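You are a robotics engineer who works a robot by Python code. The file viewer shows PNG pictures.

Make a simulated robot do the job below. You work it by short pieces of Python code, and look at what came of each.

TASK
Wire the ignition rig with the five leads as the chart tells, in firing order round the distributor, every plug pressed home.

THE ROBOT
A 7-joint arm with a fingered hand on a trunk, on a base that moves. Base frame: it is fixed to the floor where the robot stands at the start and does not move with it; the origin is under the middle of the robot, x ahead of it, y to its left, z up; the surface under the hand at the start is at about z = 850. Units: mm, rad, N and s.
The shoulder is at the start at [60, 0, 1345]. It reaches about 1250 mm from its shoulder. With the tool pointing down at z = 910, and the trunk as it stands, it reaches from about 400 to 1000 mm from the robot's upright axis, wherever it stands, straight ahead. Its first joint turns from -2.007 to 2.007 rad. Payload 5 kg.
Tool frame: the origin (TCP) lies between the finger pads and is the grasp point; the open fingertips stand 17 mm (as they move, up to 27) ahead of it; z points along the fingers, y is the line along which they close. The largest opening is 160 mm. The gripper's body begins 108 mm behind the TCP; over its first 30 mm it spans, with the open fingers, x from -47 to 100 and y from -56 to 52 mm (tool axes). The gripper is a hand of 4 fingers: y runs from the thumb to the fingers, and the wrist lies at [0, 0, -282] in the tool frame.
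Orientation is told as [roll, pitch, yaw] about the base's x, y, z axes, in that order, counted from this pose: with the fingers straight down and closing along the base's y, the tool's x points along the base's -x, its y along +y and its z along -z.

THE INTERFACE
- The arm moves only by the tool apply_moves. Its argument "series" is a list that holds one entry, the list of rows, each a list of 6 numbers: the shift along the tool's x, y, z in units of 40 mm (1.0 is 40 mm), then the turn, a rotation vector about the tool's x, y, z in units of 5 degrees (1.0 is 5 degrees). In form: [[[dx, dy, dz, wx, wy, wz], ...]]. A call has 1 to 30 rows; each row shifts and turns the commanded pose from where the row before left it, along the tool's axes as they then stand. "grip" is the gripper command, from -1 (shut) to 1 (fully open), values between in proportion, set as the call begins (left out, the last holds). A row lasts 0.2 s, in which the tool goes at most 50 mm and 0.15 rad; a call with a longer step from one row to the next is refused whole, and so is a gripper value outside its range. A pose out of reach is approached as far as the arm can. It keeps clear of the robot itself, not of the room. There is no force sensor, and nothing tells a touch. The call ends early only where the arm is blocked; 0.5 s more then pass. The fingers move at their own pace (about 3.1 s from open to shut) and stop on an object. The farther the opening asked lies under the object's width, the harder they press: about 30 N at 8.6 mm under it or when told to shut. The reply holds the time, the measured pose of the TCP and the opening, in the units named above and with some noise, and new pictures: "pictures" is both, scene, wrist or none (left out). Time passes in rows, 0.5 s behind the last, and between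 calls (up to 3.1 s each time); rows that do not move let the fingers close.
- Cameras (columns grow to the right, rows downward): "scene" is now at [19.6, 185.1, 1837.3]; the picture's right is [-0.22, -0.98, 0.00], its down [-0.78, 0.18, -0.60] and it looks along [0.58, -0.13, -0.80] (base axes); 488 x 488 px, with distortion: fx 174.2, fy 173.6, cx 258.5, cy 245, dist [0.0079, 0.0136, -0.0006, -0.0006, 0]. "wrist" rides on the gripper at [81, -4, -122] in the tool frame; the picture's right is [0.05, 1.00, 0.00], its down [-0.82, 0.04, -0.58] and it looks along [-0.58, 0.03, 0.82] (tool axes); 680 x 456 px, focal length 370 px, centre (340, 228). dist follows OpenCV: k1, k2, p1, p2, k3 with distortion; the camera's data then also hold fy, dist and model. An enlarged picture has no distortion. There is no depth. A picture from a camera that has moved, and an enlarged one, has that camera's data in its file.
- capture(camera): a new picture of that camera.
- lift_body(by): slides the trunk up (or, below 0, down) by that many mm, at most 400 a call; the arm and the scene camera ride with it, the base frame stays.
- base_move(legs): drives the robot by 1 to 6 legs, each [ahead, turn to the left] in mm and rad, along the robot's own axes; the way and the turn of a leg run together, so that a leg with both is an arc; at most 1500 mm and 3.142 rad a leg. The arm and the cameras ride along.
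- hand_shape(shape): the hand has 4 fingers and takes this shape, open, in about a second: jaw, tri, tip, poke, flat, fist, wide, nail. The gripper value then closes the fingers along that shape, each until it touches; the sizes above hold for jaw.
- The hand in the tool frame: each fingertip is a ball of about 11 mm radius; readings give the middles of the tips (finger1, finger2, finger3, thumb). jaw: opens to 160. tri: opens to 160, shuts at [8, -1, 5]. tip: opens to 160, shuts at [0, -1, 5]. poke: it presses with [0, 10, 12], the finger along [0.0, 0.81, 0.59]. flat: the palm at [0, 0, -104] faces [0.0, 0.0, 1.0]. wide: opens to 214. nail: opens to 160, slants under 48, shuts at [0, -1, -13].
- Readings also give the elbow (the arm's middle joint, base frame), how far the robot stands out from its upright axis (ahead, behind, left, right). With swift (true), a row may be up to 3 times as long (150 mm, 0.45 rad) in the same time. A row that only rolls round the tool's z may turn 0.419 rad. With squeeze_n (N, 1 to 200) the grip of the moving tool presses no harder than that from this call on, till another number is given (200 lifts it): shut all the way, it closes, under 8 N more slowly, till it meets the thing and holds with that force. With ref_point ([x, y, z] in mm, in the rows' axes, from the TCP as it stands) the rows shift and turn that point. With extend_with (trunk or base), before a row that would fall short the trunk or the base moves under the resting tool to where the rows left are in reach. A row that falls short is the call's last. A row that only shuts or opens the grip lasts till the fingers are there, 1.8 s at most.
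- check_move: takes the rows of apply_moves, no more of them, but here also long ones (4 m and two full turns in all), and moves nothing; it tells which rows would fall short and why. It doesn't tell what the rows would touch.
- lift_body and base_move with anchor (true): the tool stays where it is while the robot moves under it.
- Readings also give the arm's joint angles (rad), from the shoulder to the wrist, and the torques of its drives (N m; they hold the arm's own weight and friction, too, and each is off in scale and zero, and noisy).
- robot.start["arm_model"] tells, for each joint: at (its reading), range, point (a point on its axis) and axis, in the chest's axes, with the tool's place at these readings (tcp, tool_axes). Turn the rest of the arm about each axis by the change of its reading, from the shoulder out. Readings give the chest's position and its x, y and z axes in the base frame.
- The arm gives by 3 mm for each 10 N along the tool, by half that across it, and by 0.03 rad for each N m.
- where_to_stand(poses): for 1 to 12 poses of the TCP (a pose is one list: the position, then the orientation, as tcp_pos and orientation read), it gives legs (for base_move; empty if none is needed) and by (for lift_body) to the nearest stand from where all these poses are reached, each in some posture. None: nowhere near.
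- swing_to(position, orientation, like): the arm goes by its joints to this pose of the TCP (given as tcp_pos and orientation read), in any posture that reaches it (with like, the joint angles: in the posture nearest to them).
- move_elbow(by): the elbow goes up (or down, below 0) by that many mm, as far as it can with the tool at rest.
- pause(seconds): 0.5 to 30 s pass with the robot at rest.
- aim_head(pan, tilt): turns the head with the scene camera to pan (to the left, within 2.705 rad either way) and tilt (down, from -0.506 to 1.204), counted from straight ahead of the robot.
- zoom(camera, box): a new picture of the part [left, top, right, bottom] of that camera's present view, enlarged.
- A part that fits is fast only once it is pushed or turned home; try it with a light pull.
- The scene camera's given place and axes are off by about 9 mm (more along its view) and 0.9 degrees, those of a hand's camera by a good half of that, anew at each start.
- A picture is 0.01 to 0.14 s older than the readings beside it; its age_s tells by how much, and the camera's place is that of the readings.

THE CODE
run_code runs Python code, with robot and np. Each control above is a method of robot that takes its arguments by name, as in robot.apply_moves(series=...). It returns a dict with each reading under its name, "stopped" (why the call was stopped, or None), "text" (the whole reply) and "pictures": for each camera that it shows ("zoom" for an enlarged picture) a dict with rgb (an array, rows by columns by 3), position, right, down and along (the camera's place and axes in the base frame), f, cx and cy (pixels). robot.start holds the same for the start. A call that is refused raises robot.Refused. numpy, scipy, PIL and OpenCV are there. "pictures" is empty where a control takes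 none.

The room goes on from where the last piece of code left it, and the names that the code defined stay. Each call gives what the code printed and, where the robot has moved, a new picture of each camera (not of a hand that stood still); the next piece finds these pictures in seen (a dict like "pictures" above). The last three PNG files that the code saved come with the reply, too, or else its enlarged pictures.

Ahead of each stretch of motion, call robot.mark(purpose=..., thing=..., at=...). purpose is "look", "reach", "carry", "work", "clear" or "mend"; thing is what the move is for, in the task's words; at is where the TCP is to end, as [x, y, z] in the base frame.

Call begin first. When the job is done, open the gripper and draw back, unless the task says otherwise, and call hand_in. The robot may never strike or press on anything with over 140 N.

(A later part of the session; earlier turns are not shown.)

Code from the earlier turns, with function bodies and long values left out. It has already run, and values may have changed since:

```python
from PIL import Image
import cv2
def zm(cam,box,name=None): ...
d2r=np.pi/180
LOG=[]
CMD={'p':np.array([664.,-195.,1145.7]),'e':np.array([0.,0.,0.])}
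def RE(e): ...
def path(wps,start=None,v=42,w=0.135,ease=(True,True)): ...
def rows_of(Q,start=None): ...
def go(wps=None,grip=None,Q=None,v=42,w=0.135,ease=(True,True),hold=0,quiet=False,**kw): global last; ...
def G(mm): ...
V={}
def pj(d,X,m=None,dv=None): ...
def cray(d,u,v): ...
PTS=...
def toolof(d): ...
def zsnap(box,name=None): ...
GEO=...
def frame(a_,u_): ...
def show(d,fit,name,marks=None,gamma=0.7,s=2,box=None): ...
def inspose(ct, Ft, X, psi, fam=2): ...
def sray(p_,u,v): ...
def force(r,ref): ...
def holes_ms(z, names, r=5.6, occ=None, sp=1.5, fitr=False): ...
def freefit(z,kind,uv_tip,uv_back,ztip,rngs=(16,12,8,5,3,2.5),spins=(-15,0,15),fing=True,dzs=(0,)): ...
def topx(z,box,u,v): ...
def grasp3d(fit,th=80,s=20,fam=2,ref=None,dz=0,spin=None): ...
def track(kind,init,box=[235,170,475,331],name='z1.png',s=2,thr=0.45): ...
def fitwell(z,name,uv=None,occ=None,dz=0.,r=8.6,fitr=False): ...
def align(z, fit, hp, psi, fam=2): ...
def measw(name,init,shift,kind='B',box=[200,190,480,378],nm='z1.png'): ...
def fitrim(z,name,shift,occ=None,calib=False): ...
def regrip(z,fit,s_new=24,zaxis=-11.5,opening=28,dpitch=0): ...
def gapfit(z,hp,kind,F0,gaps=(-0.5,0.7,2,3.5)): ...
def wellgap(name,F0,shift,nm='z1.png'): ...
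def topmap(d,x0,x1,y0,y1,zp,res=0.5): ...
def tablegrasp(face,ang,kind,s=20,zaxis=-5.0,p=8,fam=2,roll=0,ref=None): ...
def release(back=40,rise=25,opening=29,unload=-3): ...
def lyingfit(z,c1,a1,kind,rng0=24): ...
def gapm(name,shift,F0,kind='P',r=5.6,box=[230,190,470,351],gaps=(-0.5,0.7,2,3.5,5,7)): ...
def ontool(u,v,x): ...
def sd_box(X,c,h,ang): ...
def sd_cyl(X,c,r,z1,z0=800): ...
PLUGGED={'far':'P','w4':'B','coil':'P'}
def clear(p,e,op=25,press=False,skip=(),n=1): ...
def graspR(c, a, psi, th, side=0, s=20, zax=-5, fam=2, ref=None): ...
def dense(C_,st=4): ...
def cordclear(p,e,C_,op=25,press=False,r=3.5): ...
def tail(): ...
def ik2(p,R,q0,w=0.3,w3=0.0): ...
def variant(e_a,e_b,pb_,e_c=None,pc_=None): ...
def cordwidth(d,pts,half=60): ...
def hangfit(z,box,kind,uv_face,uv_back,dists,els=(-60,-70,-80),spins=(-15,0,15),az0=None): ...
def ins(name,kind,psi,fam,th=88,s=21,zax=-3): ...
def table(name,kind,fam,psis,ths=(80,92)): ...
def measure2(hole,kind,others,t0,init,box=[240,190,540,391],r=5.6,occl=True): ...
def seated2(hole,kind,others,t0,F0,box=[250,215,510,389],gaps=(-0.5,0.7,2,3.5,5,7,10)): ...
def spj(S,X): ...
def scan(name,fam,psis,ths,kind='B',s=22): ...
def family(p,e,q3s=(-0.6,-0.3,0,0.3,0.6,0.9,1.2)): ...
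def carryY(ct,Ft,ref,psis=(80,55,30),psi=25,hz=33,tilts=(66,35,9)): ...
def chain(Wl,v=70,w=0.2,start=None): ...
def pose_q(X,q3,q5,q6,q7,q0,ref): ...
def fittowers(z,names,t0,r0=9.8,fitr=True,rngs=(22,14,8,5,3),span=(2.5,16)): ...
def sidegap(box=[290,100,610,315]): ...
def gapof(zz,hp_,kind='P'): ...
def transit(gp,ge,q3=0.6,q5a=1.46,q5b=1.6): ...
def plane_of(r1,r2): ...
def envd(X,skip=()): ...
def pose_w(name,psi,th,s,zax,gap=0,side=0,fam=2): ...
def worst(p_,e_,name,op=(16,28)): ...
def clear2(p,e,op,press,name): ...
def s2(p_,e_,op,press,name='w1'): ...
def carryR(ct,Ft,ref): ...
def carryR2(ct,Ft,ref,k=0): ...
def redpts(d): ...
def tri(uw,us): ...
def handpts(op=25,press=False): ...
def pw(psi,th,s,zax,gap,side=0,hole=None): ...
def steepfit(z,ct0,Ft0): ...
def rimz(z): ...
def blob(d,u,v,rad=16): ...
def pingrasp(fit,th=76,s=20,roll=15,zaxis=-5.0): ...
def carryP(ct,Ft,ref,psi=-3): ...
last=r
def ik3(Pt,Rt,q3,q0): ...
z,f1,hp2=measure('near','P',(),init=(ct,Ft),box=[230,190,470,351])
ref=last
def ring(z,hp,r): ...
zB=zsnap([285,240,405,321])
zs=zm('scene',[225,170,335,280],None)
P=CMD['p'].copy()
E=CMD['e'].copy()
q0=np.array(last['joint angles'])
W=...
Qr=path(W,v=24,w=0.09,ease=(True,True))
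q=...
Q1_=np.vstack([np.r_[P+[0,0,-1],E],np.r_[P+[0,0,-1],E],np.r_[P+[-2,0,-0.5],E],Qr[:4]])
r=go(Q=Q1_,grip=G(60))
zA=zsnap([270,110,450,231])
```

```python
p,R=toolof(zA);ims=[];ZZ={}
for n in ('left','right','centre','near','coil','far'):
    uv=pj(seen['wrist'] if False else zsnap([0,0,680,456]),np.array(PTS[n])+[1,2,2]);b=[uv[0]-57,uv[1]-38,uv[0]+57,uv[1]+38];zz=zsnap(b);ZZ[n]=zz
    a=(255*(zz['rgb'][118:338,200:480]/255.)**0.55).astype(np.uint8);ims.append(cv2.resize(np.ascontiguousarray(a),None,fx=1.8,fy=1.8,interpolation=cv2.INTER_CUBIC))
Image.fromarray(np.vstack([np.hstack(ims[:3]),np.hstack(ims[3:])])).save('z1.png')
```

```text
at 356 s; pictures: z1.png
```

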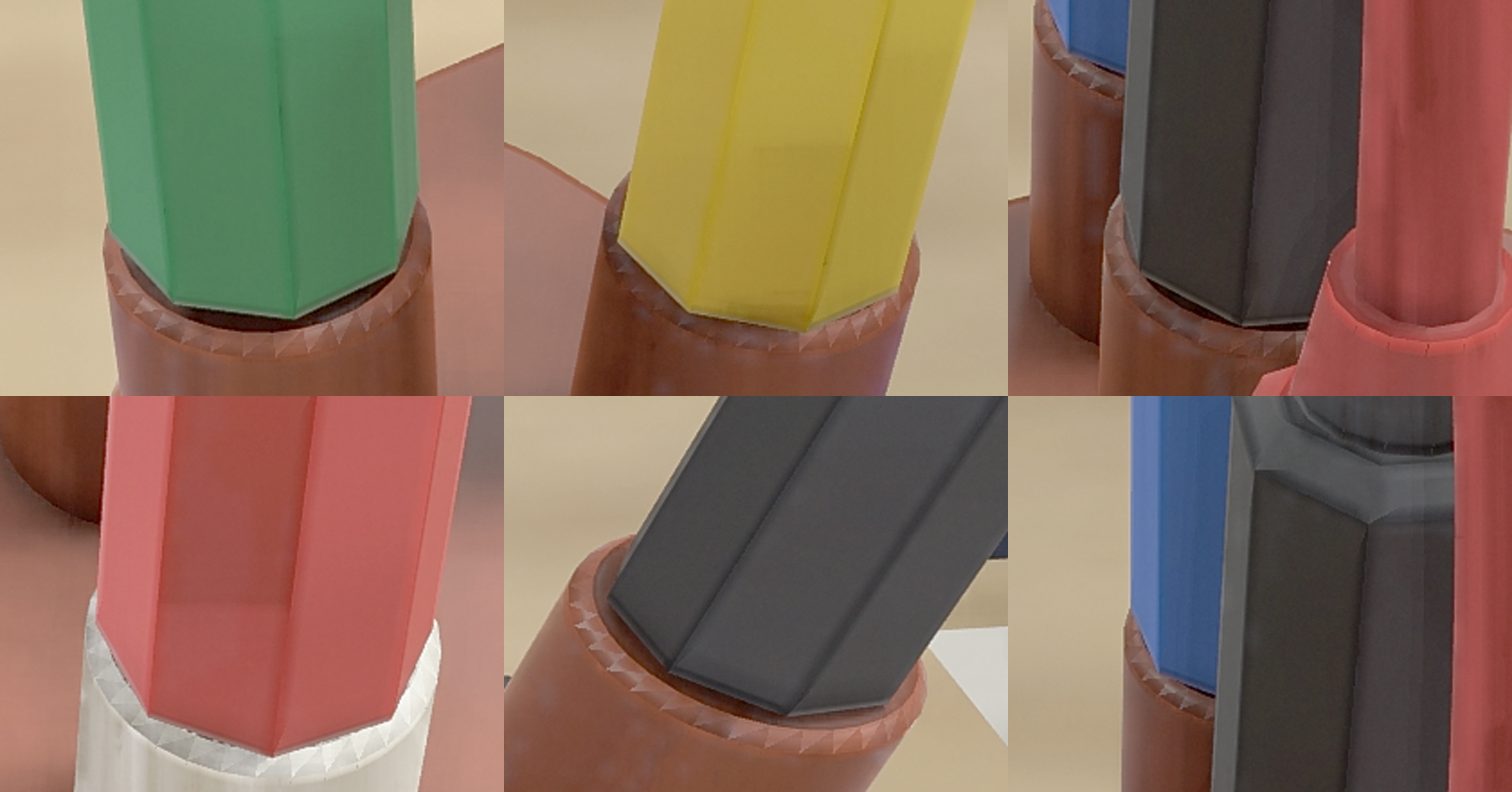

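```python
import os,glob
print(os.getcwd());fs=sorted(glob.glob('**/*',recursive=True));print(len(fs),fs[:20],fs[-20:])
print([(k,np.round(v['tcp']).tolist() if isinstance(v,dict) and 'tcp' in v else None) for k,v in V.items()][-30:])
print(type(LOG),len(LOG))
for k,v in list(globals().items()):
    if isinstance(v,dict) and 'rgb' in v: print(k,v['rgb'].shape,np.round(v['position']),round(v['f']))
```

```text
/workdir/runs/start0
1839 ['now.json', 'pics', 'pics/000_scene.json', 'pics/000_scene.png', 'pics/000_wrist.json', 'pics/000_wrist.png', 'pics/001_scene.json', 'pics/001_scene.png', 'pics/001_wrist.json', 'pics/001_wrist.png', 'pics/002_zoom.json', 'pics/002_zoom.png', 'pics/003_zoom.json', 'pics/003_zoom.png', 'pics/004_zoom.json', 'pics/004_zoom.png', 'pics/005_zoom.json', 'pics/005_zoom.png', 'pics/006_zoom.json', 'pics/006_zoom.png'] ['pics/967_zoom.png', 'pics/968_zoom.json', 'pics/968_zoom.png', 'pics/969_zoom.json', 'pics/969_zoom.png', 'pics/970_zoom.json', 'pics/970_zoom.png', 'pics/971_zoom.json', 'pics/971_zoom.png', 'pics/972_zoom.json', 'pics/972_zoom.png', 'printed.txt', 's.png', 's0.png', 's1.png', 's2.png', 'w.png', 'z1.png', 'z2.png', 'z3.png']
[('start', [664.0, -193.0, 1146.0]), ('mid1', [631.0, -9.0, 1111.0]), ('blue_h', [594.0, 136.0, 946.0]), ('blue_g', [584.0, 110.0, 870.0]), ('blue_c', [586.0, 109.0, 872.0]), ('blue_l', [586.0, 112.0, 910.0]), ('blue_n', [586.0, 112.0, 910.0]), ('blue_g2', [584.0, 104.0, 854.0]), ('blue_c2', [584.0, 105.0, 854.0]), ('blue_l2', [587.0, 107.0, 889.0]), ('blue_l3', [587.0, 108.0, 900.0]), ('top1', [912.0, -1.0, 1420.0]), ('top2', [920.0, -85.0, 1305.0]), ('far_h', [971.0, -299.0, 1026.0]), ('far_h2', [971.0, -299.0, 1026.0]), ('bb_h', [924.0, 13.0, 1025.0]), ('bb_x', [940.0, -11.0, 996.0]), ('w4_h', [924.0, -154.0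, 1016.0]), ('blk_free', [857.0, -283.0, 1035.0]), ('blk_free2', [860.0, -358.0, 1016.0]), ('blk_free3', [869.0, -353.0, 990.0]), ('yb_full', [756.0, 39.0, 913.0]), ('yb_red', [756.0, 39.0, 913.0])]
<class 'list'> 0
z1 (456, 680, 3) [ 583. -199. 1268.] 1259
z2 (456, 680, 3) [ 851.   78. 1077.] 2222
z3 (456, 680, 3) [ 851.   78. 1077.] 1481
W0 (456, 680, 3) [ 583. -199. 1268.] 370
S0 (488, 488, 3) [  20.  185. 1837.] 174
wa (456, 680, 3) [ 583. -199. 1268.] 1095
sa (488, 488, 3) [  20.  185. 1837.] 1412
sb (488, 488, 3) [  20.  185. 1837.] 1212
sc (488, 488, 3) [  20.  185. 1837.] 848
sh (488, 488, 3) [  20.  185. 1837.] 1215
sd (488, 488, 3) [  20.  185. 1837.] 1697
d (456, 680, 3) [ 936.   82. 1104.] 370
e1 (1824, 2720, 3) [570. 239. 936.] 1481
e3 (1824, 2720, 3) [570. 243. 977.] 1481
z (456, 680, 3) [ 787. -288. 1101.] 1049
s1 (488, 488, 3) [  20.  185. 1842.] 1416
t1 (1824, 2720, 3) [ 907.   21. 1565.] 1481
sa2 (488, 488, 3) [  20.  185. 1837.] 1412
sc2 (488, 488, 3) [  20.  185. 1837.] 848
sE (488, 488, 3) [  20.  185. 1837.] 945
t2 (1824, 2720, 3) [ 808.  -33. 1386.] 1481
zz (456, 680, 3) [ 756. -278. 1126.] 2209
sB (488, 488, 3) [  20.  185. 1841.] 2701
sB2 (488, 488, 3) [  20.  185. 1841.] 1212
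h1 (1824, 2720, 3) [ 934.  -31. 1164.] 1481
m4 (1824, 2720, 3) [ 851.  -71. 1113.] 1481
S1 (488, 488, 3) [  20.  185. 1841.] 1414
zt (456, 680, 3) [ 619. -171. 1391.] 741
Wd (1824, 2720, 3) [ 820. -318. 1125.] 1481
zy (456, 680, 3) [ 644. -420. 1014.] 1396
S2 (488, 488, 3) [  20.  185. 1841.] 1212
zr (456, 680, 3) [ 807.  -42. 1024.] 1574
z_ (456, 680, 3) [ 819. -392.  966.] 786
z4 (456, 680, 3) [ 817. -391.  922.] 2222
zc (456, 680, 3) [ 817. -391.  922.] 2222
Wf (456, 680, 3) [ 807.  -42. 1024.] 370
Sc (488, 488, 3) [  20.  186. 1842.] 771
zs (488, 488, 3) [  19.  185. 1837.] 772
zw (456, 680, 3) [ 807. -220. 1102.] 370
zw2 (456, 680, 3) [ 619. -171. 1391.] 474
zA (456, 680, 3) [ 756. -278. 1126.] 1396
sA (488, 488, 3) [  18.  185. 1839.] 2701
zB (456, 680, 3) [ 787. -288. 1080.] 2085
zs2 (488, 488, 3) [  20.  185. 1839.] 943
at 356 s; pictures: none, as the robot has not moved
```

```python
import json
js=sorted(glob.glob('pics/*_zoom.json')+glob.glob('pics/*_wrist.json'),key=lambda s:int(os.path.basename(s).split('_')[0]))
print(json.load(open(js[-1])))
def views(name,minscale=3.0,n0=0):
    out=[]
    for f in js:
        k=int(os.path.basename(f).split('_')[0])
        if k<n0: continue
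        d=json.load(open(f))
        try: d={**d,**{q:np.array(d[q],float) for q in('position','right','down','along')}}
        except Exception: continue
        if d['position'][2]>1700: continue
        X=np.array(PTS[name])+[1,2,0];dep=(X-d['position'])@d['along']
        if dep<30: continue
        uv=pj(d,X);sc_=d['f']/dep
        if 25<uv[0]<655 and 25<uv[1]<430 and sc_>minscale: out.append((k,f,uv,sc_,d))
    return out
vs=views('left',3.0,500);print([(k,round(s,1),np.round(d['position']).astype(int).tolist()) for k,f,uv,s,d in vs])
```

```text
{'position': [756.4, -278.0, 1126.3], 'right': [-0.0621, -0.9976, 0.0294], 'down': [-0.7777, 0.0299, -0.628], 'along': [0.6256, -0.0619, -0.7777], 'f': 2209.1, 'cx': 319.1, 'cy': 780.4, 'age_s': 0.124}
[(528, np.float64(6.5), [809, -256, 1171]), (556, np.float64(7.7), [811, -322, 1152]), (601, np.float64(5.5), [828, -264, 1128]), (604, np.float64(5.9), [821, -263, 1106]), (607, np.float64(6.3), [822, -264, 1089]), (610, np.float64(6.4), [822, -263, 1085]), (613, np.float64(6.3), [821, -263, 1086]), (637, np.float64(4.7), [830, -201, 1109]), (641, np.float64(5.8), [835, -198, 1095]), (644, np.float64(6.1), [833, -198, 1077]), (647, np.float64(6.7), [833, -199, 1075]), (648, np.float64(14.2), [833, -199, 1075]), (651, np.float64(14.1), [834, -199, 1077]), (752, np.float64(5.3), [819, -392, 966]), (754, np.float64(5.0), [817, -390, 941]), (757, np.float64(4.8), [819, -392, 923]), (760, np.float64(4.8), [819, -392, 921]), (931, np.float64(4.5), [789, -300, 1156]), (937, np.float64(4.5), [789, -301, 1157]), (941, np.float64(5.3), [789, -288, 1114]), (944, np.float64(5.5), [787, -288, 1101]), (947, np.float64(5.7), [785, -289, 1085]), (959, np.float64(6.0), [756, -278, 1126]), (962, np.float64(9.6), [756, -278, 1126])]
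at 356 s; pictures: none, as the robot has not moved
```

```python
def sheet(vs,name,half=17,size=300,cols=5):
    ims=[]
    for k,f,uv,s,d in vs:
        a=np.array(Image.open(f[:-5]+'.png').convert('RGB'));m=size/(2*half*s)
        M=np.array([[m,0,size/2-m*uv[0]],[0,m,size/2-m*uv[1]]]);b=cv2.warpAffine((255*(a/255.)**0.55).astype(np.uint8),M,(size,size),flags=cv2.INTER_CUBIC)
        cv2.putText(b,str(k),(4,20),cv2.FONT_HERSHEY_SIMPLEX,0.7,(0,0,255),2);ims.append(b)
    while len(ims)%cols: ims.append(np.zeros_like(ims[0]))
    Image.fromarray(np.vstack([np.hstack(ims[i:i+cols]) for i in range(0,len(ims),cols)])).save(name)
vs=[v for v in views('left',2.0,644)];print([v[0] for v in vs]);sheet(vs,'z1.png',cols=6,size=250)
```

```text
[644, 645, 647, 648, 649, 651, 653, 656, 751, 752, 754, 755, 757, 758, 760, 762, 767, 774, 781, 790, 931, 937, 941, 944, 947, 948, 951, 955, 957, 959, 962]
at 356 s; pictures: z1.png
```

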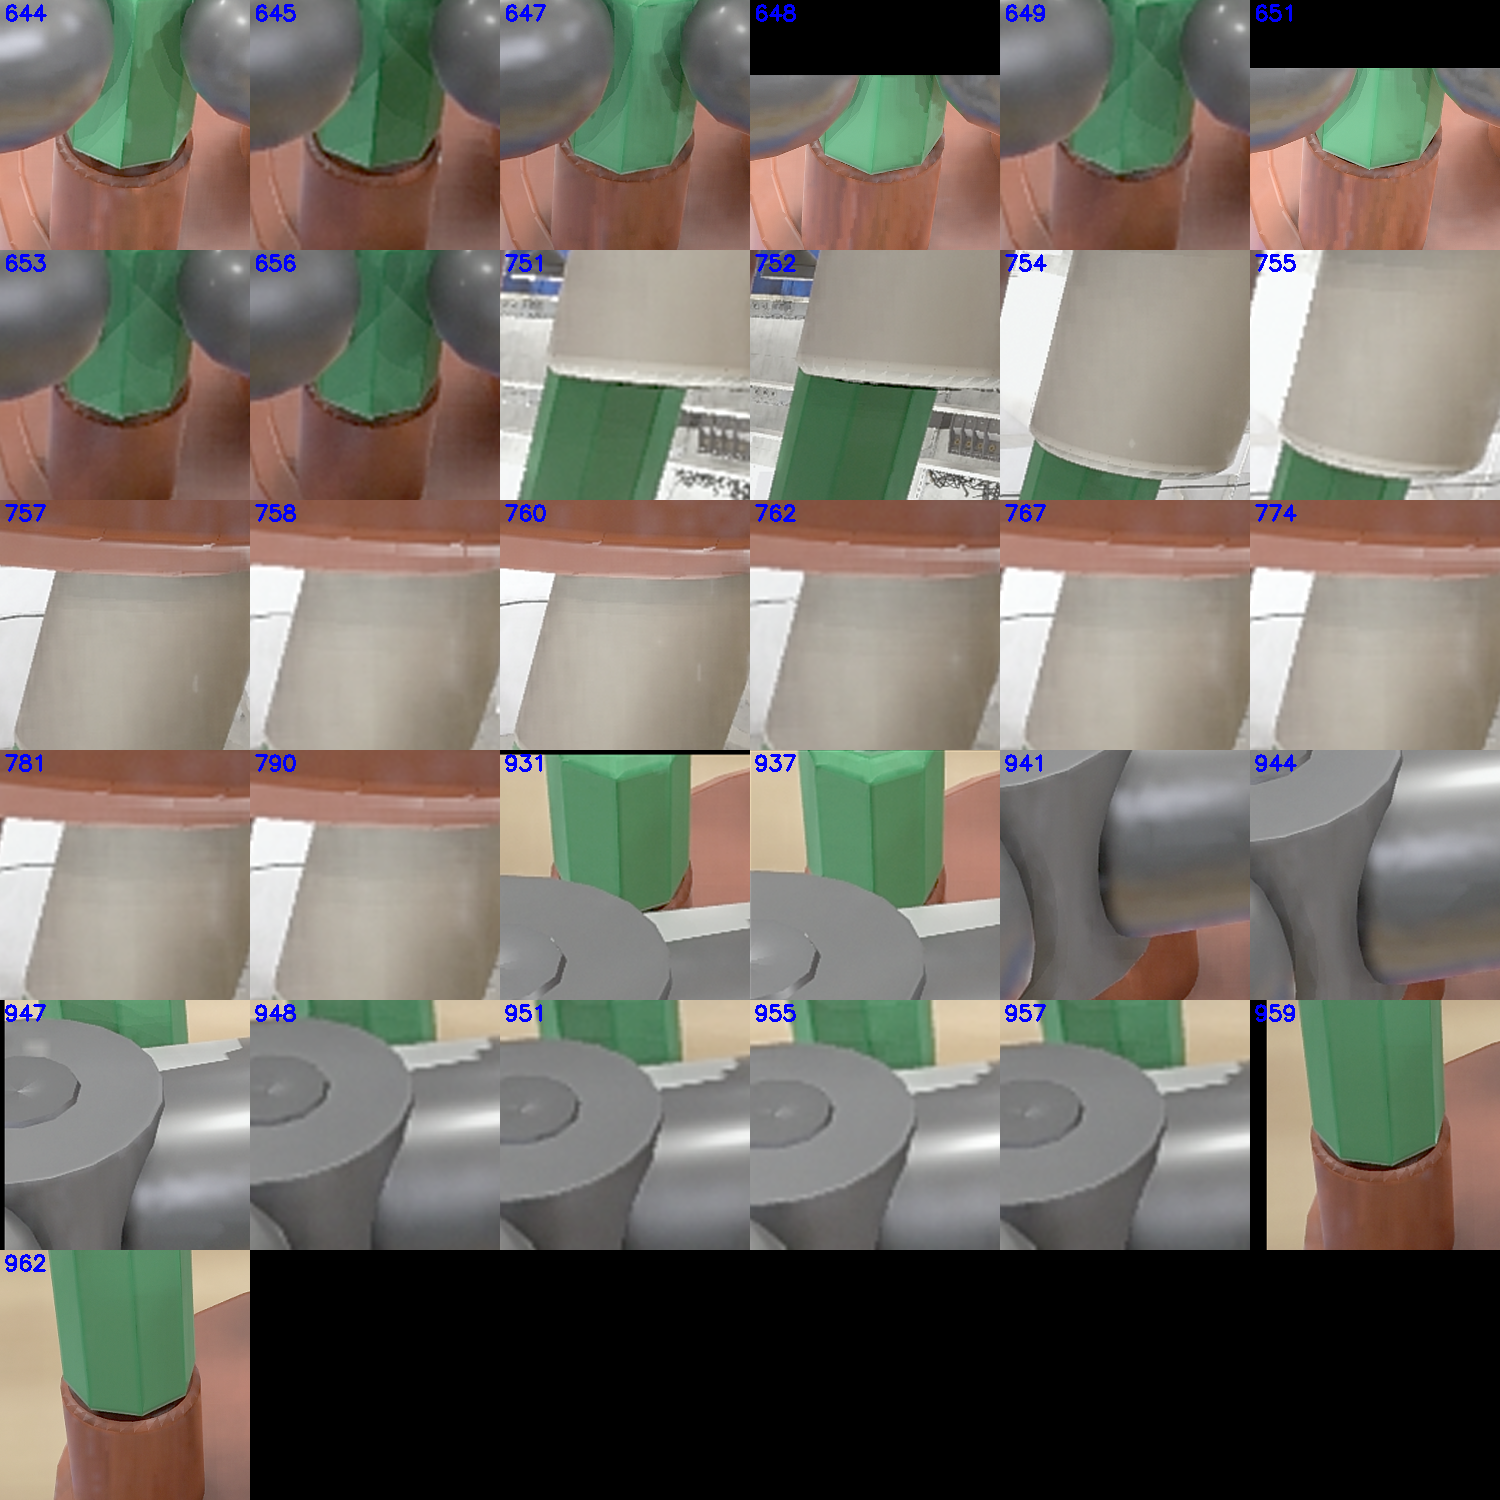

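```python
vs=[v for v in views('centre',4.0,400)];print([(k,round(float(s),1)) for k,f,uv,s,d in vs]);sheet(vs,'z1.png',cols=6,size=250)
```

```text
[(418, 5.8), (528, 6.6), (574, 9.1), (600, 5.8), (601, 5.4), (604, 5.7), (607, 6.2), (610, 6.2), (613, 6.2), (614, 14.2), (636, 5.6), (637, 4.5), (641, 5.5), (644, 5.8), (647, 6.3), (752, 5.7), (754, 5.3), (757, 5.0), (760, 5.0), (761, 10.6), (764, 10.6), (768, 14.1), (931, 4.6), (937, 4.6), (941, 5.3), (944, 5.5), (947, 5.8), (959, 6.2), (966, 9.8), (972, 9.8)]
at 356 s; pictures: z1.png
```

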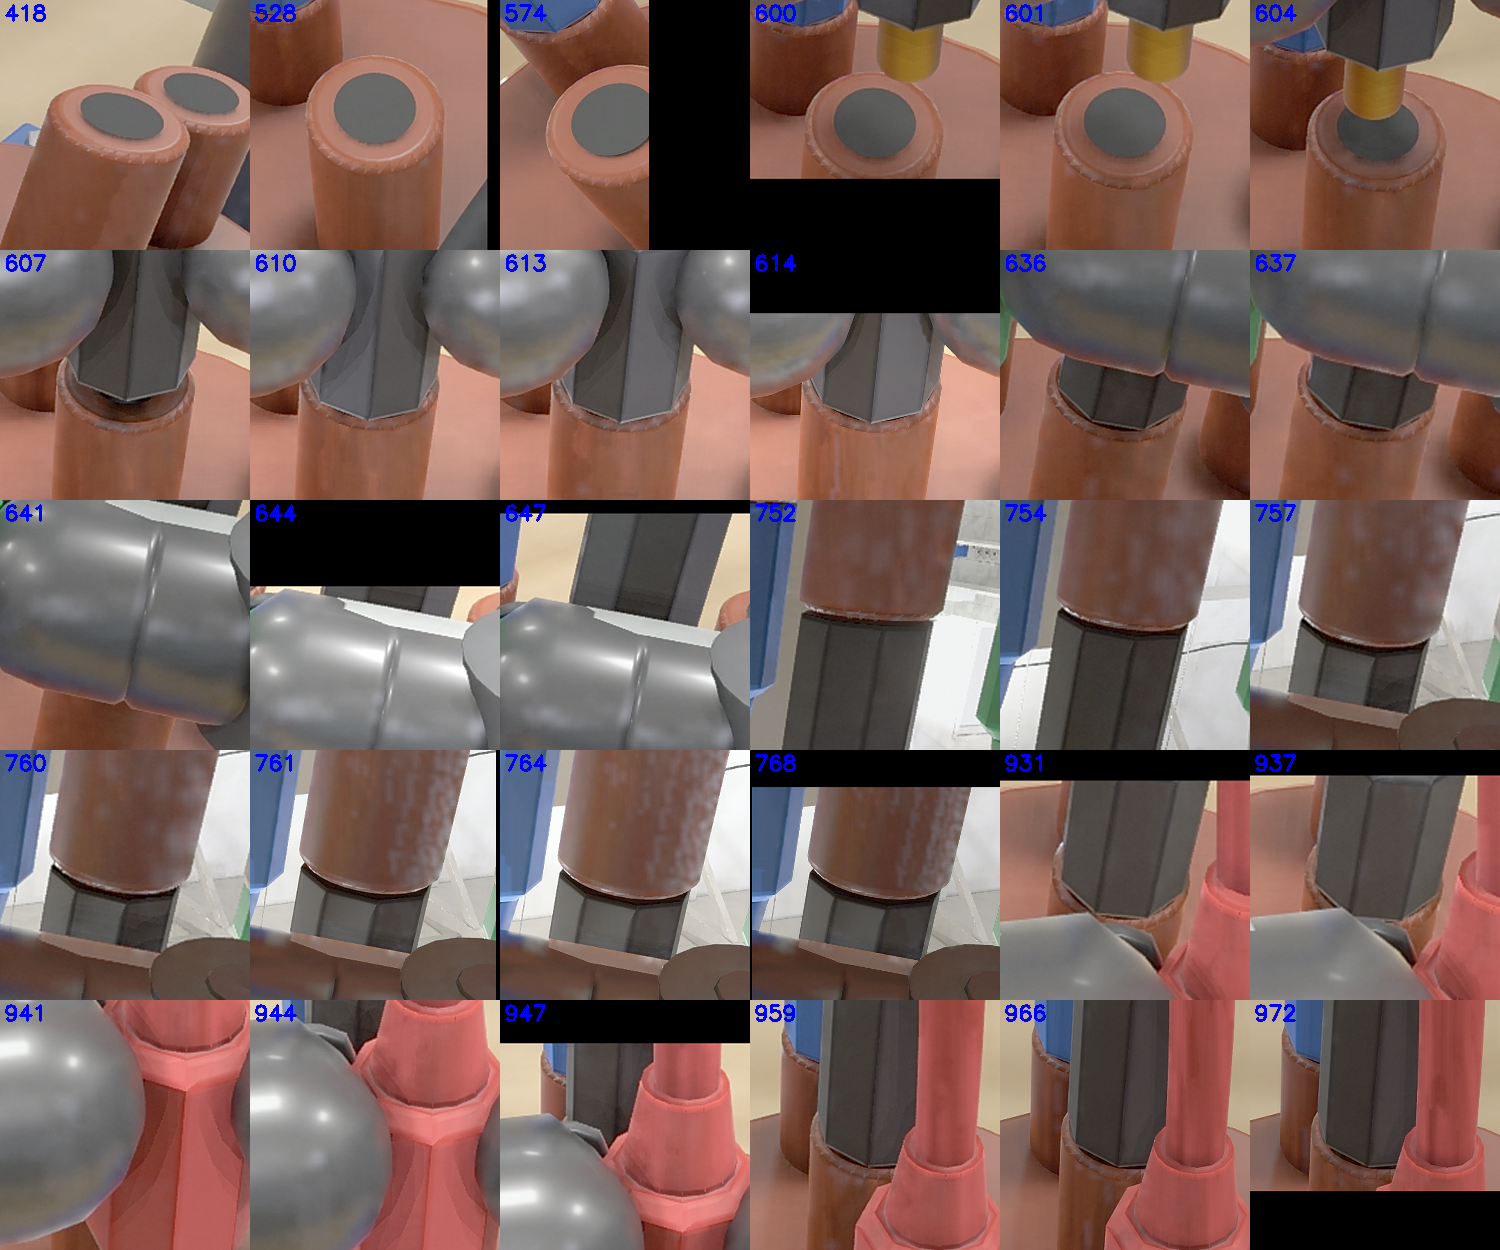

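```python
zw=zsnap([0,0,680,456]);zs=zm('scene',[255,182,320,247],None)
im=cv2.resize(np.ascontiguousarray(zs['rgb']),None,fx=2.4,fy=2.4,interpolation=cv2.INTER_CUBIC)
for n in ('left','right','centre','near','far','w4','w3','coil'):
    for h in (0,28,40,70,100,130):
        uv=spj(zs,np.array(PTS[n])+[1,2,h])[0]*2.4;cv2.circle(im,(int(uv[0]),int(uv[1])),2,(0,255,255),-1)
Image.fromarray(im).save('s1.png')
im=cv2.resize(np.ascontiguousarray(zw['rgb']),None,fx=2,fy=2,interpolation=cv2.INTER_CUBIC)
for n in ('left','right','centre','near','far','w4','w3','coil'):
    for h in (0,28,40,70,100,130):
        uv=pj(zw,np.array(PTS[n])+[1,2,h])*2;cv2.circle(im,(int(uv[0]),int(uv[1])),3,(0,255,255),-1)
Image.fromarray(im).save('z1.png');print({k:np.round(v,1).tolist() for k,v in PTS.items()},GEO['P'])
```

```text
{'near': [896.2, -299.4, 968.6], 'right': [934.3, -333.3, 968.6], 'centre': [932.2, -297.3, 980.7], 'left': [930.1, -261.2, 968.7], 'far': [968.2, -295.1, 968.8], 'w2': [914.0, 13.2, 948.8], 'b21f': [947.7, 55.2, 948.5], 'b21n': [876.0, 51.0, 948.0], 'coil': [940.4, -437.7, 974.5], 'w1': [909.3, 93.6, 948.8], 'w3': [918.2, -67.6, 948.8], 'w4': [923.0, -147.5, 948.8]} {'Rc': 9.0, 'L': 28.0, 'ch': 2.0, 'Rb': 7.0, 'r': 4.0, 'Ls': 16.0, 'tc': 1.5, 'r1': 5.5, 'r2': 4.2, 'Lr': 40.0}
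at 356 s; pictures: s1.png, z1.png
```

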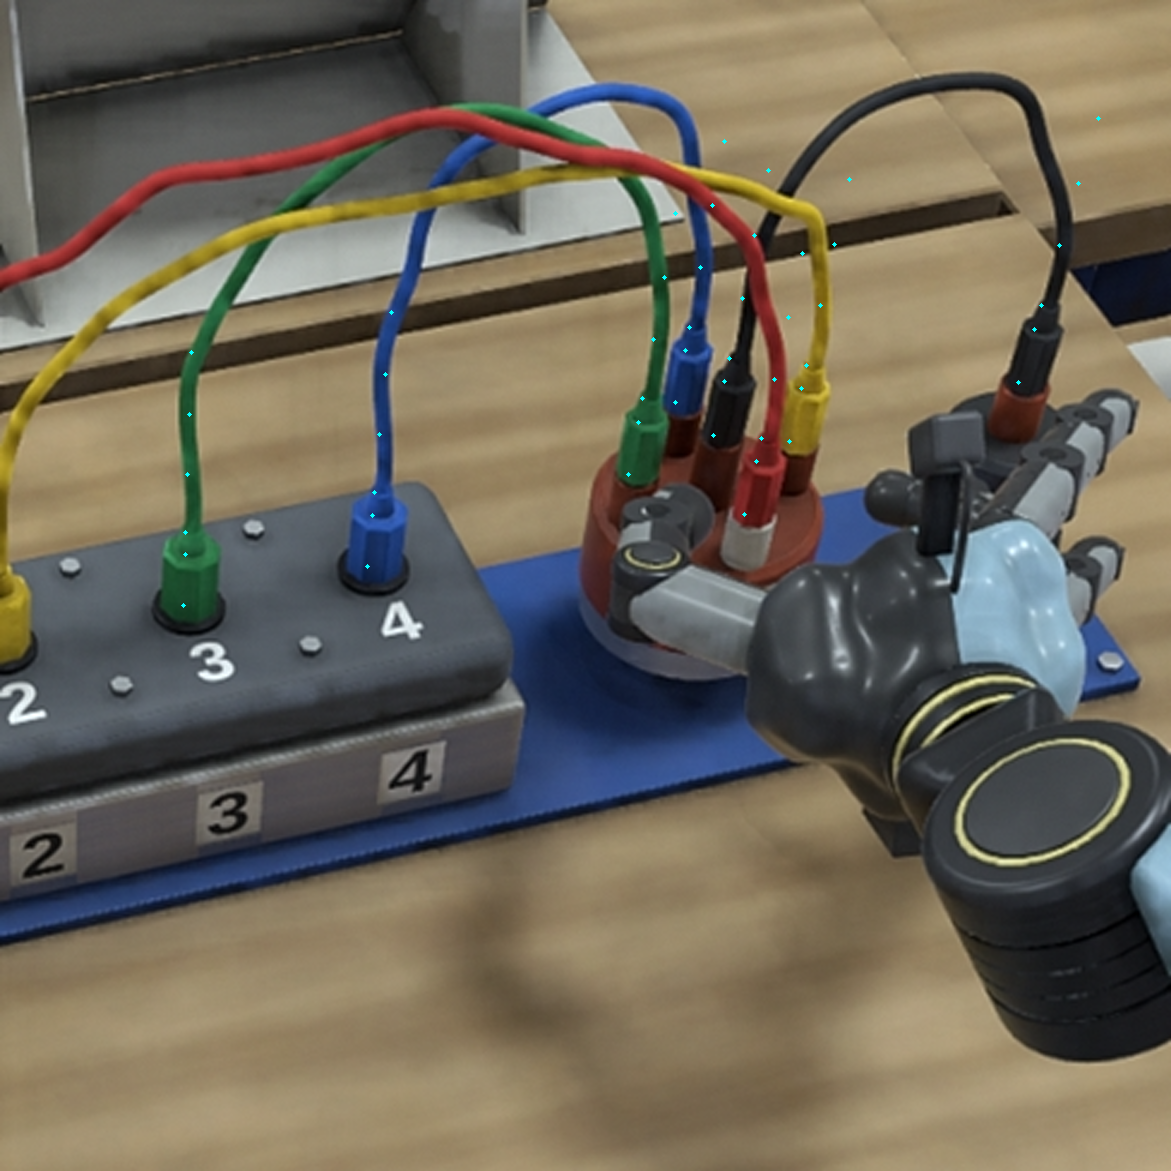

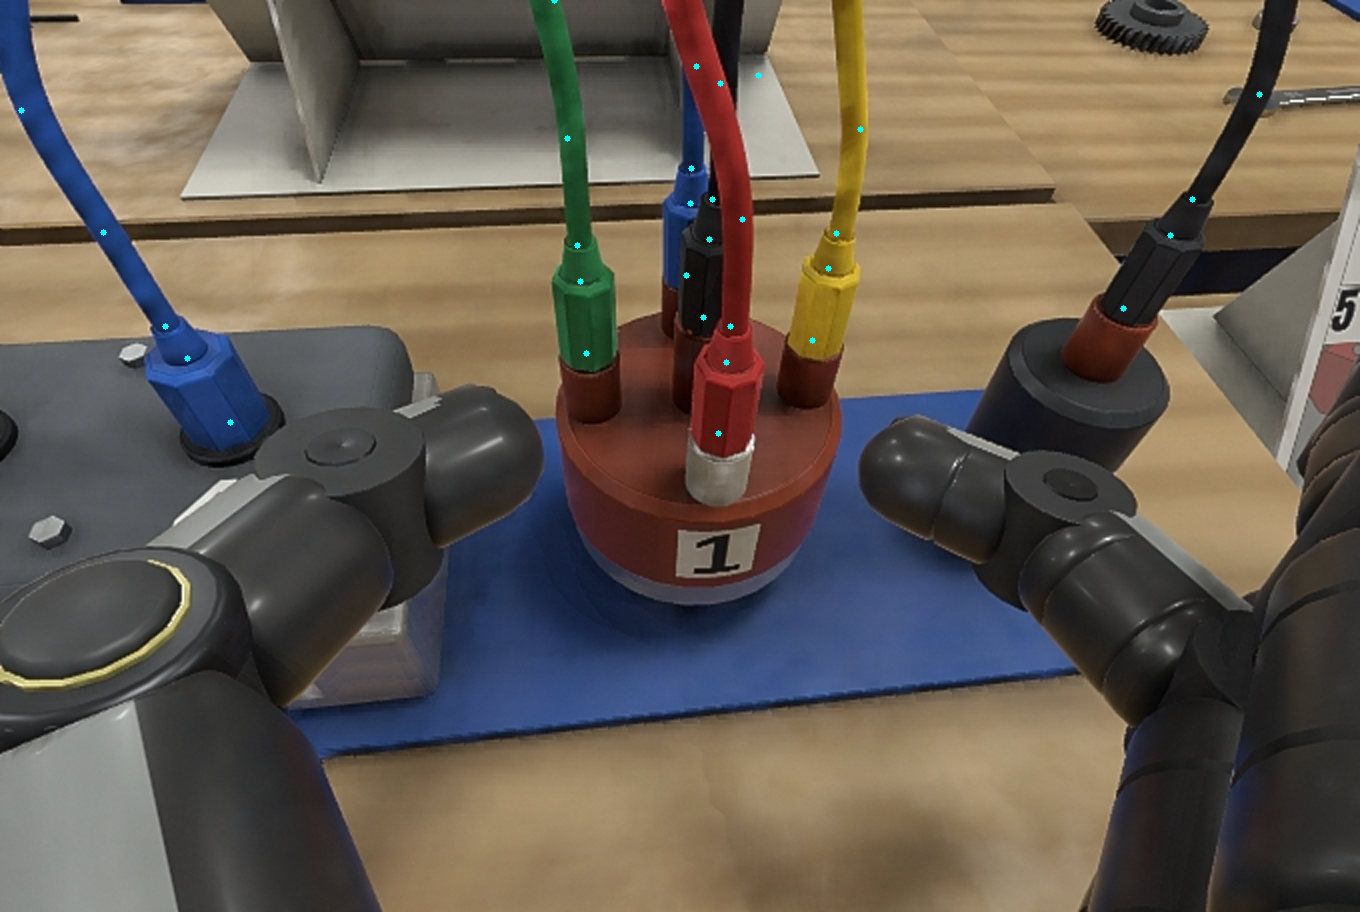

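```python
PX={'red':('near','w1',[(772,440),(775,380),(765,300),(750,240),(715,205),(660,168),(580,150),(500,128),(440,118),(340,150),(240,168),(160,180),(80,245),(0,280)]),
'yellow':('right','w2',[(817,370),(823,300),(818,225),(790,205),(700,178),(620,170),(500,188),(400,205),(260,230),(150,285),(60,360),(10,440),(3,560)]),
'green':('left','w3',[(652,400),(660,330),(657,250),(635,185),(580,140),(500,110),(450,110),(380,145),(300,200),(235,285),(190,385),(193,530)]),
'blue':('far','w4',[(697,335),(704,260),(695,150),(670,105),(610,90),(540,110),(450,165),(415,250),(385,350),(383,490)]),
'black':('centre','coil',[(740,360),(750,290),(770,225),(820,140),(900,92),(980,80),(1025,95),(1050,170),(1065,240),(1050,305)])}
CORD={}
for c,(a,b,L_) in PX.items():
    A=np.array(PTS[a]);B=np.array(PTS[b]);n_=np.cross(B-A,[0,0,1.]);out=[]
    for u,v in L_:
        o,x=sray(zs,(u-4)/2.4,(v-1)/2.4);out.append(o+x*((A-o)@n_)/(x@n_))
    CORD[c]=np.array(out);print(c,np.round(CORD[c]).astype(int).tolist())
p,R=toolof(zw)
for nm,uv,h in [('th distal',(340,446),14.6),('th prox',(75,625),16),('f distal',(1070,487),12.5),('f prox',(1235,650),13),('th nail',(490,388),3),('f nail',(905,420),3)]:
    o1,x1=cray(zw,uv[0]/2,uv[1]/2);o1=R.T@(o1-p);x1=R.T@x1;print(nm,np.round(o1+x1*(h-o1[0])/x1[0],1))
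print(last['fingertips'],last['grip_width'])
for nm,d,pts in [('closed on pin',z,None)]: pass
d=json.load(open('pics/957_wrist.json'));d={**d,**{q:np.array(d[q],float) for q in('position','right','down','along')}};p2,R2=toolof(d)
for nm,uv,h in [('th distal',(234,227),14.6),('th prox',(97,294),16),('f distal',(471,238),12.5),('f prox',(594,316),13)]:
    o1,x1=cray(d,*uv);o1=R2.T@(o1-p2);x1=R2.T@x1;print('w6',nm,np.round(o1+x1*(h-o1[0])/x1[0],1))
```

```text
red [[896, -300, 1009], [896, -295, 1040], [897, -284, 1080], [897, -273, 1110], [898, -256, 1128], [898, -232, 1148], [900, -200, 1160], [901, -169, 1174], [901, -147, 1181], [902, -111, 1173], [904, -75, 1171], [905, -46, 1170], [906, -18, 1147], [907, 11, 1136]]
yellow [[934, -334, 1007], [934, -329, 1043], [934, -320, 1082], [933, -305, 1094], [930, -264, 1115], [928, -230, 1126], [925, -182, 1128], [923, -143, 1129], [920, -89, 1130], [918, -47, 1115], [915, -12, 1089], [914, 8, 1056], [914, 12, 996]]
green [[930, -261, 1009], [930, -259, 1045], [930, -252, 1085], [929, -238, 1118], [927, -212, 1143], [925, -178, 1163], [924, -159, 1167], [922, -133, 1158], [920, -103, 1140], [919, -80, 1108], [918, -63, 1065], [918, -67, 991]]
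blue [[968, -295, 1006], [967, -291, 1045], [962, -276, 1103], [957, -260, 1129], [948, -230, 1147], [939, -200, 1150], [928, -162, 1140], [924, -151, 1107], [921, -142, 1064], [923, -147, 991]]
black [[932, -298, 1021], [932, -296, 1056], [932, -298, 1086], [933, -312, 1122], [935, -342, 1137], [937, -375, 1135], [938, -397, 1124], [939, -418, 1086], [940, -434, 1049], [940, -437, 1016]]
th distal [ 14.6 -60.9 -21.5]
th prox [ 16.  -76.4 -61.2]
f distal [ 12.5  59.9 -21.7]
f prox [ 13.   66.2 -56.4]
th nail [  3.  -46.1  18.3]
f nail [ 3.  42.7 12.6]
[[29.9, 118.9, -10.1], [0.1, 41.1, -3.3], [-30.0, 123.8, -14.4], [-0.2, -44.4, -3.3]] 59.0
w6 th distal [ 14.6 -40.3 -22.3]
w6 th prox [ 16.  -66.2 -54.8]
w6 f distal [ 12.5  38.5 -20.1]
w6 f prox [ 13.   61.6 -53.6]
at 356 s; pictures: none, as the robot has not moved
```

```python
OPS=[6.3,28,48,59,70]
HG={'ft':[(14.2,-12.3),(25.5,-11.8),(35.5,-10.5),(41.1,-3.3),(46.5,2)],'fd':[(38.5,-20.1),(49,-19.5),(58,-20),(60,-21.7),(62,-21)],'fp':[(61.6,-53.6),(65,-55),(68,-57),(68,-57),(70,-57)],
    'tt':[(-16.5,-13.4),(-26.2,-14.2),(-37,-12),(-44.4,-3.3),(-49,2)],'td':[(-40.3,-22.3),(-50,-23),(-60,-23),(-61,-21.5),(-63,-21)],'tp':[(-66.2,-54.8),(-71,-58),(-76,-61),(-76.4,-61.2),(-78,-62)],
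    'fn':[(9,1.5),(20,2),(30,3),(42,11),(50,16)],'tn':[(-10,2),(-20,1.5),(-31,3),(-46,14),(-53,19)]}
def hand2(op,press):
    g={k:np.array([0,np.interp(op,OPS,[t[0] for t in v]),np.interp(op,OPS,[t[1] for t in v])]) for k,v in HG.items()}
    ch=[([g['tt'],g['td']],[13,13.5],'th0'),([g['td'],g['tp']],[14,15],'th1'),([g['tp'],(0,-40,-102)],[15,15],'th2'),([g['ft'],g['fd']],[11,12],'f0'),([g['fd'],g['fp']],[12.5,13],'f1'),([g['fp'],(0,45,-100)],[13,13],'f2'),([g['fn'],g['ft']],[4,8],'fn'),([g['tn'],g['tt']],[4,9],'tn')]
    for sx in (-30,30): ch.append(([(sx,95,4),(sx,88,-22),(sx,70,-60),(sx,45,-100)] if press else [(sx,125,-15),(sx,108,-36),(sx,81,-68),(sx,45,-100)],[11,12,13,13],'sp%d'%sx))
    ch+=[([(0,0,-140),(0,0,-170),(0,0,-290),(0,0,-400)],[55,50,48,55],'palm'),([(84,-12,-130),(84,4,-130)],[17,17],'cam'),([(50,-4,-130),(84,-4,-130)],[10,10],'camarm'),([(-25,35,-120),(25,35,-120)],[25,25],'knuck')]
    Pp=[];Rr=[];Nn=[]
    for pts,rs,nm in ch:
        pts=np.array(pts,float)
        for i in range(len(pts)-1):
            for f in np.linspace(0,1,7): Pp.append(pts[i]*(1-f)+pts[i+1]*f);Rr.append(rs[i]*(1-f)+rs[i+1]*f);Nn.append(nm)
    return np.array(Pp),np.array(Rr),Nn
from scipy.spatial import cKDTree
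def dens(C_,step=1.5): return np.vstack([np.linspace(a,b,max(2,int(np.linalg.norm(b-a)/step))) for a,b in zip(C_[:-1],C_[1:])])
TREE={c:cKDTree(dens(v)) for c,v in CORD.items()};OWN={'left':'green','centre':'black'};HC={}
def cl3(p,e,op,press,target=None,top=1):
    key=(round(op,1),press)
    if key not in HC:HC[key]=hand2(op,press)
    Pp,Rr,Nn=HC[key];X=p+Pp@RE(e).T;D=envd(X,tuple(PLUGGED))
    for n,k in PLUGGED.items():
        d=np.minimum(sd_cyl(X,PTS[n],GEO[k]['Rc'],PTS[n][2]+27.5),sd_cyl(X,PTS[n],5,PTS[n][2]+40))
        if n==target: d=np.where([q in('th0','f0','fn','tn') for q in Nn],99,d)
        D['plug_'+n]=d
    for c,t in TREE.items():
        d=t.query(X)[0]-3.5
        if OWN.get(target)==c: d=np.where([q in('th0','f0','fn','tn') for q in Nn],99,d)
        D[c]=d
    res=sorted((round(float((d-Rr).min()),1),k,Nn[int(np.argmin(d-Rr))]) for k,d in D.items());return res[0] if top==1 else res[:top]
def psh(name,psi,th,side=0,s=35,zax=-12.5,hole=None):
    a_=np.array([-np.sin(th*d2r)*np.cos(side*d2r),np.sin(side*d2r),np.cos(th*d2r)*np.cos(side*d2r)]);F_=frame(a_,np.array([0,0,-1.]));c_=np.array([0,-1.3,zax])+a_*s
    return inspose(c_,F_,np.array(PTS[name]) if hole is None else hole,psi,2)
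for name,psis in (('left',range(-66,-5,6)),('centre',range(-60,61,6))):
    print(name)
    for th in (90,78,66):
        print(th,[(psi,)+min(cl3(*psh(name,psi,th,0,s),op,pr,name) for s,op,pr in ((38,22,False),(34,10,True))) for psi in psis])
```

```text
left
90 [(-66, -13.2, 'blue', 'palm'), (-60, -2.1, 'plug_w4', 'palm'), (-54, 0.5, 'plug_near', 'f1'), (-48, -4.2, 'plug_near', 'f1'), (-42, -9.1, 'plug_near', 'f1'), (-36, -13.4, 'plug_near', 'f1'), (-30, -14.5, 'plug_near', 'f1'), (-24, -14.5, 'plug_near', 'f1'), (-18, -15.0, 'plug_near', 'f1'), (-12, -9.8, 'plug_near', 'f1'), (-6, -11.5, 'plug_centre', 'f0')]
78 [(-66, -14.7, 'blue', 'palm'), (-60, -2.4, 'blue', 'palm'), (-54, 0.7, 'plug_near', 'f1'), (-48, -4.4, 'plug_near', 'f1'), (-42, -9.3, 'plug_near', 'f1'), (-36, -12.9, 'plug_near', 'f1'), (-30, -13.4, 'red', 'f1'), (-24, -14.7, 'plug_near', 'f1'), (-18, -14.7, 'plug_near', 'f1'), (-12, -9.5, 'plug_near', 'f1'), (-6, -11.5, 'plug_centre', 'f0')]
66 [(-66, -16.6, 'blue', 'palm'), (-60, -4.6, 'blue', 'palm'), (-54, 0.2, 'plug_near', 'f1'), (-48, -4.7, 'plug_near', 'f1'), (-42, -9.5, 'plug_near', 'f1'), (-36, -12.0, 'red', 'f1'), (-30, -14.4, 'red', 'f1'), (-24, -14.4, 'red', 'f1'), (-18, -12.4, 'red', 'f1'), (-12, -8.5, 'plug_centre', 'f0'), (-6, -11.6, 'plug_centre', 'f0')]
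centre
90 [(-60, -3.7, 'red', 'f0'), (-54, -0.1, 'plug_near', 'f0'), (-48, 3.0, 'plug_near', 'f0'), (-42, 2.9, 'plug_left', 'th0'), (-36, -0.3, 'plug_left', 'th0'), (-30, -3.7, 'green', 'th0'), (-24, -7.6, 'green', 'th0'), (-18, -11.3, 'green', 'th0'), (-12, -14.9, 'green', 'th0'), (-6, -14.6, 'green', 'th0'), (0, -12.2, 'green', 'th0'), (6, -13.2, 'yellow', 'f0'), (12, -13.2, 'yellow', 'f0'), (18, -11.3, 'yellow', 'f0'), (24, -7.7, 'yellow', 'f0'), (30, -4.0, 'yellow', 'f0'), (36, -0.3, 'yellow', 'f0'), (42, 3.1, 'plug_right', 'f0'), (48, 2.7, 'red', 'th0'), (54, -0.8, 'red', 'th0'), (60, -4.3, 'red', 'th0')]
78 [(-60, -3.4, 'red', 'f0'), (-54, 0.2, 'red', 'f0'), (-48, 3.6, 'plug_near', 'f0'), (-42, 3.6, 'green', 'th0'), (-36, 0.1, 'green', 'th0'), (-30, -3.6, 'green', 'th0'), (-24, -7.4, 'green', 'th0'), (-18, -11.2, 'green', 'th0'), (-12, -14.8, 'green', 'th0'), (-6, -14.7, 'green', 'th0'), (0, -12.2, 'green', 'th0'), (6, -13.4, 'yellow', 'f0'), (12, -13.2, 'yellow', 'f0'), (18, -11.1, 'yellow', 'f0'), (24, -7.6, 'yellow', 'f0'), (30, -3.9, 'yellow', 'f0'), (36, -0.3, 'yellow', 'f0'), (42, 3.2, 'yellow', 'f0'), (48, 2.6, 'red', 'th0'), (54, -0.8, 'red', 'th0'), (60, -4.4, 'red', 'th0')]
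66 [(-60, -17.3, 'red', 'cam'), (-54, -16.7, 'red', 'cam'), (-48, -13.2, 'red', 'cam'), (-42, -7.3, 'red', 'cam'), (-36, -1.6, 'red', 'cam'), (-30, -3.1, 'green', 'th0'), (-24, -6.9, 'green', 'th0'), (-18, -10.7, 'green', 'th0'), (-12, -14.5, 'green', 'th0'), (-6, -15.0, 'green', 'th0'), (0, -12.5, 'green', 'th0'), (6, -13.5, 'yellow', 'f0'), (12, -13.2, 'yellow', 'f0'), (18, -10.7, 'yellow', 'f0'), (24, -7.2, 'yellow', 'f0'), (30, -3.5, 'yellow', 'f0'), (36, -0.0, 'yellow', 'f0'), (42, 3.5, 'yellow', 'f0'), (48, 2.9, 'red', 'th0'), (54, -0.5, 'red', 'th0'), (60, -4.2, 'red', 'th0')]
at 356 s; pictures: none, as the robot has not moved
```

```python
for name,psis in (('left',(-54,-56,-58,-60,-62)),('centre',(-43,-45,-47))):
  res=[]
  for psi in psis:
    for th in (92,85,78):
      for side in (-8,0,8):
        for zax in (-12.5,-10.5):
            c=min(cl3(*psh(name,psi,th,side,s,zax),op,pr,name) for s,op,pr in ((38,18,False),(34,10,True)))
            res.append((c[0],psi,th,side,zax,c[1],c[2]))
  res.sort(reverse=True);print(name,res[:8]);print([r_ for r_ in res if r_[3]==0][:6])
print(cl3(*psh('left',-57,85,0,38),18,False,'left',5),cl3(*psh('centre',-45,85,0,38),18,False,'centre',5))
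```

```text
left [(4.2, -54, 85, -8, -10.5, 'blue', 'th2'), (4.2, -56, 78, 0, -10.5, 'plug_near', 'f1'), (4.1, -54, 78, -8, -10.5, 'red', 'f1'), (3.5, -58, 78, 8, -10.5, 'plug_near', 'f1'), (3.2, -54, 92, -8, -10.5, 'plug_w4', 'th2'), (3.1, -56, 85, 0, -10.5, 'blue', 'th2'), (3.0, -54, 78, 0, -10.5, 'plug_near', 'f1'), (3.0, -56, 85, -8, -12.5, 'blue', 'th2')]
[(4.2, -56, 78, 0, -10.5, 'plug_near', 'f1'), (3.1, -56, 85, 0, -10.5, 'blue', 'th2'), (3.0, -54, 78, 0, -10.5, 'plug_near', 'f1'), (2.5, -54, 85, 0, -10.5, 'plug_near', 'f1'), (2.4, -56, 78, 0, -12.5, 'plug_near', 'f1'), (2.4, -58, 78, 0, -10.5, 'blue', 'palm')]
centre [(5.2, -45, 78, 0, -12.5, 'plug_left', 'th0'), (4.8, -45, 85, 0, -12.5, 'plug_left', 'th0'), (4.7, -47, 78, -8, -12.5, 'red', 'f0'), (4.6, -47, 85, -8, -12.5, 'red', 'f0'), (4.5, -45, 92, 0, -12.5, 'plug_left', 'th0'), (4.5, -47, 92, -8, -12.5, 'plug_left', 'th0'), (4.2, -43, 78, 0, -12.5, 'green', 'th0'), (4.1, -43, 78, 8, -12.5, 'green', 'th1')]
[(5.2, -45, 78, 0, -12.5, 'plug_left', 'th0'), (4.8, -45, 85, 0, -12.5, 'plug_left', 'th0'), (4.5, -45, 92, 0, -12.5, 'plug_left', 'th0'), (4.2, -43, 78, 0, -12.5, 'green', 'th0'), (4.1, -47, 78, 0, -12.5, 'plug_near', 'f0'), (3.8, -47, 85, 0, -12.5, 'plug_near', 'f0')]
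[(3.2, 'blue', 'th2'), (3.7, 'plug_near', 'f1'), (4.3, 'plug_centre', 'fn'), (5.5, 'red', 'f1'), (10.4, 'plug_w4', 'palm')] [(6.4, 'green', 'th0'), (6.8, 'yellow', 'fn'), (7.3, 'red', 'f0'), (7.4, 'plug_left', 'th0'), (8.1, 'plug_near', 'f0')]
at 356 s; pictures: none, as the robot has not moved
```

```python
import time
from scipy.optimize import minimize
OBS3=[];
for n,k in PLUGGED.items():
    if n in('w1','w2'):continue
    b=np.array(PTS[n]);OBS3+= [(b+[0,0,h],GEO[k]['Rc'],n) for h in np.arange(-14,27.5-GEO[k]['Rc']*0.5,2.)]+[(b+[0,0,h],5.3-(h-28)*0.08,n) for h in np.arange(26,38,2.)]
for c,v in CORD.items():
    for x in dens(v,3):
        if x[1]<-40 and x[1]>-400: OBS3.append((x,3.5,c))
OP=np.array([o[0] for o in OBS3]);OR_=np.array([o[1] for o in OBS3]);ON=np.array([o[2] for o in OBS3]);print(len(OP))
def clq(p,e,op,press=False):
    key=(round(op,1),press)
    if key not in HC:HC[key]=hand2(op,press)
    Pp,Rr,Nn=HC[key];X=p+Pp@RE(e).T
    d2=(X**2).sum(1)[:,None]+(OP**2).sum(1)[None]-2*X@OP.T
    return (np.sqrt(np.maximum(d2,0))-Rr[:,None]-OR_[None]).min()
def planv(A,B,op,init,margin=7,iters=60,n=22):
    def curve(x):
        Pv=np.vstack([A]+[np.r_[v[:3],v[3],A[4]+(B[4]-A[4])*(i+1)/(len(init)+1),0] for i,v in enumerate(x.reshape(-1,4))]+[B])
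        return Pv,path([(q[:3],q[3:]) for q in Pv[1:]],start=dict(p=A[:3],e=A[3:]),v=5,w=0.03,ease=(False,False))
    def cost(x):
        Pv,Qd=curve(x);c=np.array([clq(q[:3],q[3:],op) for q in Qd]);dd=np.diff(Pv,axis=0)
        return (np.clip(margin-c,0,None)**2).sum()+0.25*np.sqrt((dd[:,:3]**2).sum(1)+(1.5*dd[:,3])**2).sum(),c.min()
    x=np.array(init,float).ravel();best,cm=cost(x);rs=np.random.RandomState(0);t0=time.time();sg=5
    while time.time()-t0<iters:
        y=x+rs.randn(len(x))*sg*(rs.rand(len(x))<0.35);c,m=cost(y)
        if c<best: x,best,cm=y,c,m;sg=min(sg*1.3,6)
        else: sg=max(sg*0.97,0.7)
    return curve(x)[0],best,cm
A=np.r_[CMD['p'],CMD['e']];B=np.r_[psh('left',-56,80,0,39,-11.5)];print(A,B,clq(B[:3],B[3:],22))
PvA,b_,m_=planv(A,B,22,[(880,-240,1016,-210),(915,-245,1010,-226)],iters=20);print(np.round(PvA,1),b_,m_)
```

```text
764
[ 852.19 -287.3  1013.54 -184.14   74.46   -1.12] [ 935.39 -271.31 1005.71 -236.     80.      0.  ] 4.176826153703775
[[ 852.2 -287.3 1013.5 -184.1   74.5   -1.1]
 [ 879.7 -243.7 1002.2 -209.7   76.3    0. ]
 [ 903.1 -249.4 1026.5 -212.9   78.2    0. ]
 [ 935.4 -271.3 1005.7 -236.    80.     0. ]] 68.85340719373382 4.176826153703775
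at 356 s; pictures: none, as the robot has not moved
```

```python
def planv(A,B,op,init,margin=7,iters=20,zw_=4):
    def curve(x):
        Pv=np.vstack([A]+[np.r_[v[:3],v[3],A[4]+(B[4]-A[4])*(i+1)/(len(init)+1),0] for i,v in enumerate(x.reshape(-1,4))]+[B])
        return Pv,path([(q[:3],q[3:]) for q in Pv[1:]],start=dict(p=A[:3],e=A[3:]),v=4,w=0.03,ease=(False,False))
    def cost(x):
        Pv,Qd=curve(x);ops=[op(i/len(Qd)) if callable(op) else op for i in range(len(Qd))];c=np.array([clq(q[:3],q[3:],o_) for q,o_ in zip(Qd,ops)]);dd=np.diff(Pv,axis=0)
        return (np.clip(margin-c,0,None)**2).sum()+0.5*np.sqrt((dd[:,:2]**2).sum(1)+(zw_*dd[:,2])**2+(1.5*dd[:,3])**2).sum(),c
    x=np.array(init,float).ravel();best,cm=cost(x);rs=np.random.RandomState(0);t0=time.time();sg=5
    while time.time()-t0<iters:
        y=x+rs.randn(len(x))*sg*(rs.rand(len(x))<0.35);c,m=cost(y)
        if c<best: x,best,cm=y,c,m;sg=min(sg*1.3,6)
        else: sg=max(sg*0.97,0.7)
    return curve(x)[0],best,cm
PvA,b_,m_=planv(A,B,22,[(882,-250,1012,-207),(908,-250,1012,-220)],iters=20);print(np.round(PvA,1),b_,np.round(m_,1))
C2=np.r_[psh('centre',-45,80,0,39,-12.5)];print(C2,[ (op,round(clq(C2[:3],C2[3:],op),1)) for op in (22,30,40,48,59,66)])
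d_=RE(C2[3:])[:,2].copy();d_[2]=0;d_/=np.linalg.norm(d_)
for op in (48,59,66,70): print(op,[round(clq(C2[:3]-d_*t,C2[3:],op),1) for t in range(0,70,6)])
```

```text
[[ 852.2 -287.3 1013.5 -184.1   74.5   -1.1]
 [ 881.3 -251.8 1012.2 -201.8   76.3    0. ]
 [ 907.3 -254.8 1012.7 -213.    78.2    0. ]
 [ 935.4 -271.3 1005.7 -236.    80.     0. ]] 90.55121042584994 [34.7 33.7 32.9 32.3 31.8 31.6 31.4 31.4 31.2 31.  30.5 29.6 28.3 26.7 25.2 23.3 21.  18.8 15.5 11.6  8.5  6.4  5.6  6.   6.2  6.1  6.2  6.5  6.6  6.   5.7
  4.9  4.2]
[ 940.01 -306.88 1017.53 -225.     80.      0.  ] [(22, np.float64(4.8)), (30, np.float64(4.3)), (40, np.float64(0.8)), (48, np.float64(0.1)), (59, np.float64(3.8)), (66, np.float64(4.3))]
48 [np.float64(0.1), np.float64(5.9), np.float64(3.0), np.float64(-1.5), np.float64(-4.6), np.float64(-5.1), np.float64(-2.7), np.float64(-2.1), np.float64(0.1), np.float64(5.1), np.float64(8.8), np.float64(7.8)]
59 [np.float64(3.8), np.float64(8.1), np.float64(11.6), np.float64(7.7), np.float64(4.1), np.float64(1.9), np.float64(1.8), np.float64(3.0), np.float64(5.4), np.float64(9.1), np.float64(8.4), np.float64(7.4)]
66 [np.float64(4.3), np.float64(7.8), np.float64(12.1), np.float64(12.3), np.float64(8.7), np.float64(6.0), np.float64(4.9), np.float64(5.3), np.float64(6.6), np.float64(9.3), np.float64(7.3), np.float64(6.4)]
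70 [np.float64(5.0), np.float64(7.9), np.float64(11.8), np.float64(14.6), np.float64(11.3), np.float64(8.5), np.float64(7.0), np.float64(6.9), np.float64(7.7), np.float64(8.9), np.float64(6.7), np.float64(5.8)]
at 356 s; pictures: none, as the robot has not moved
```

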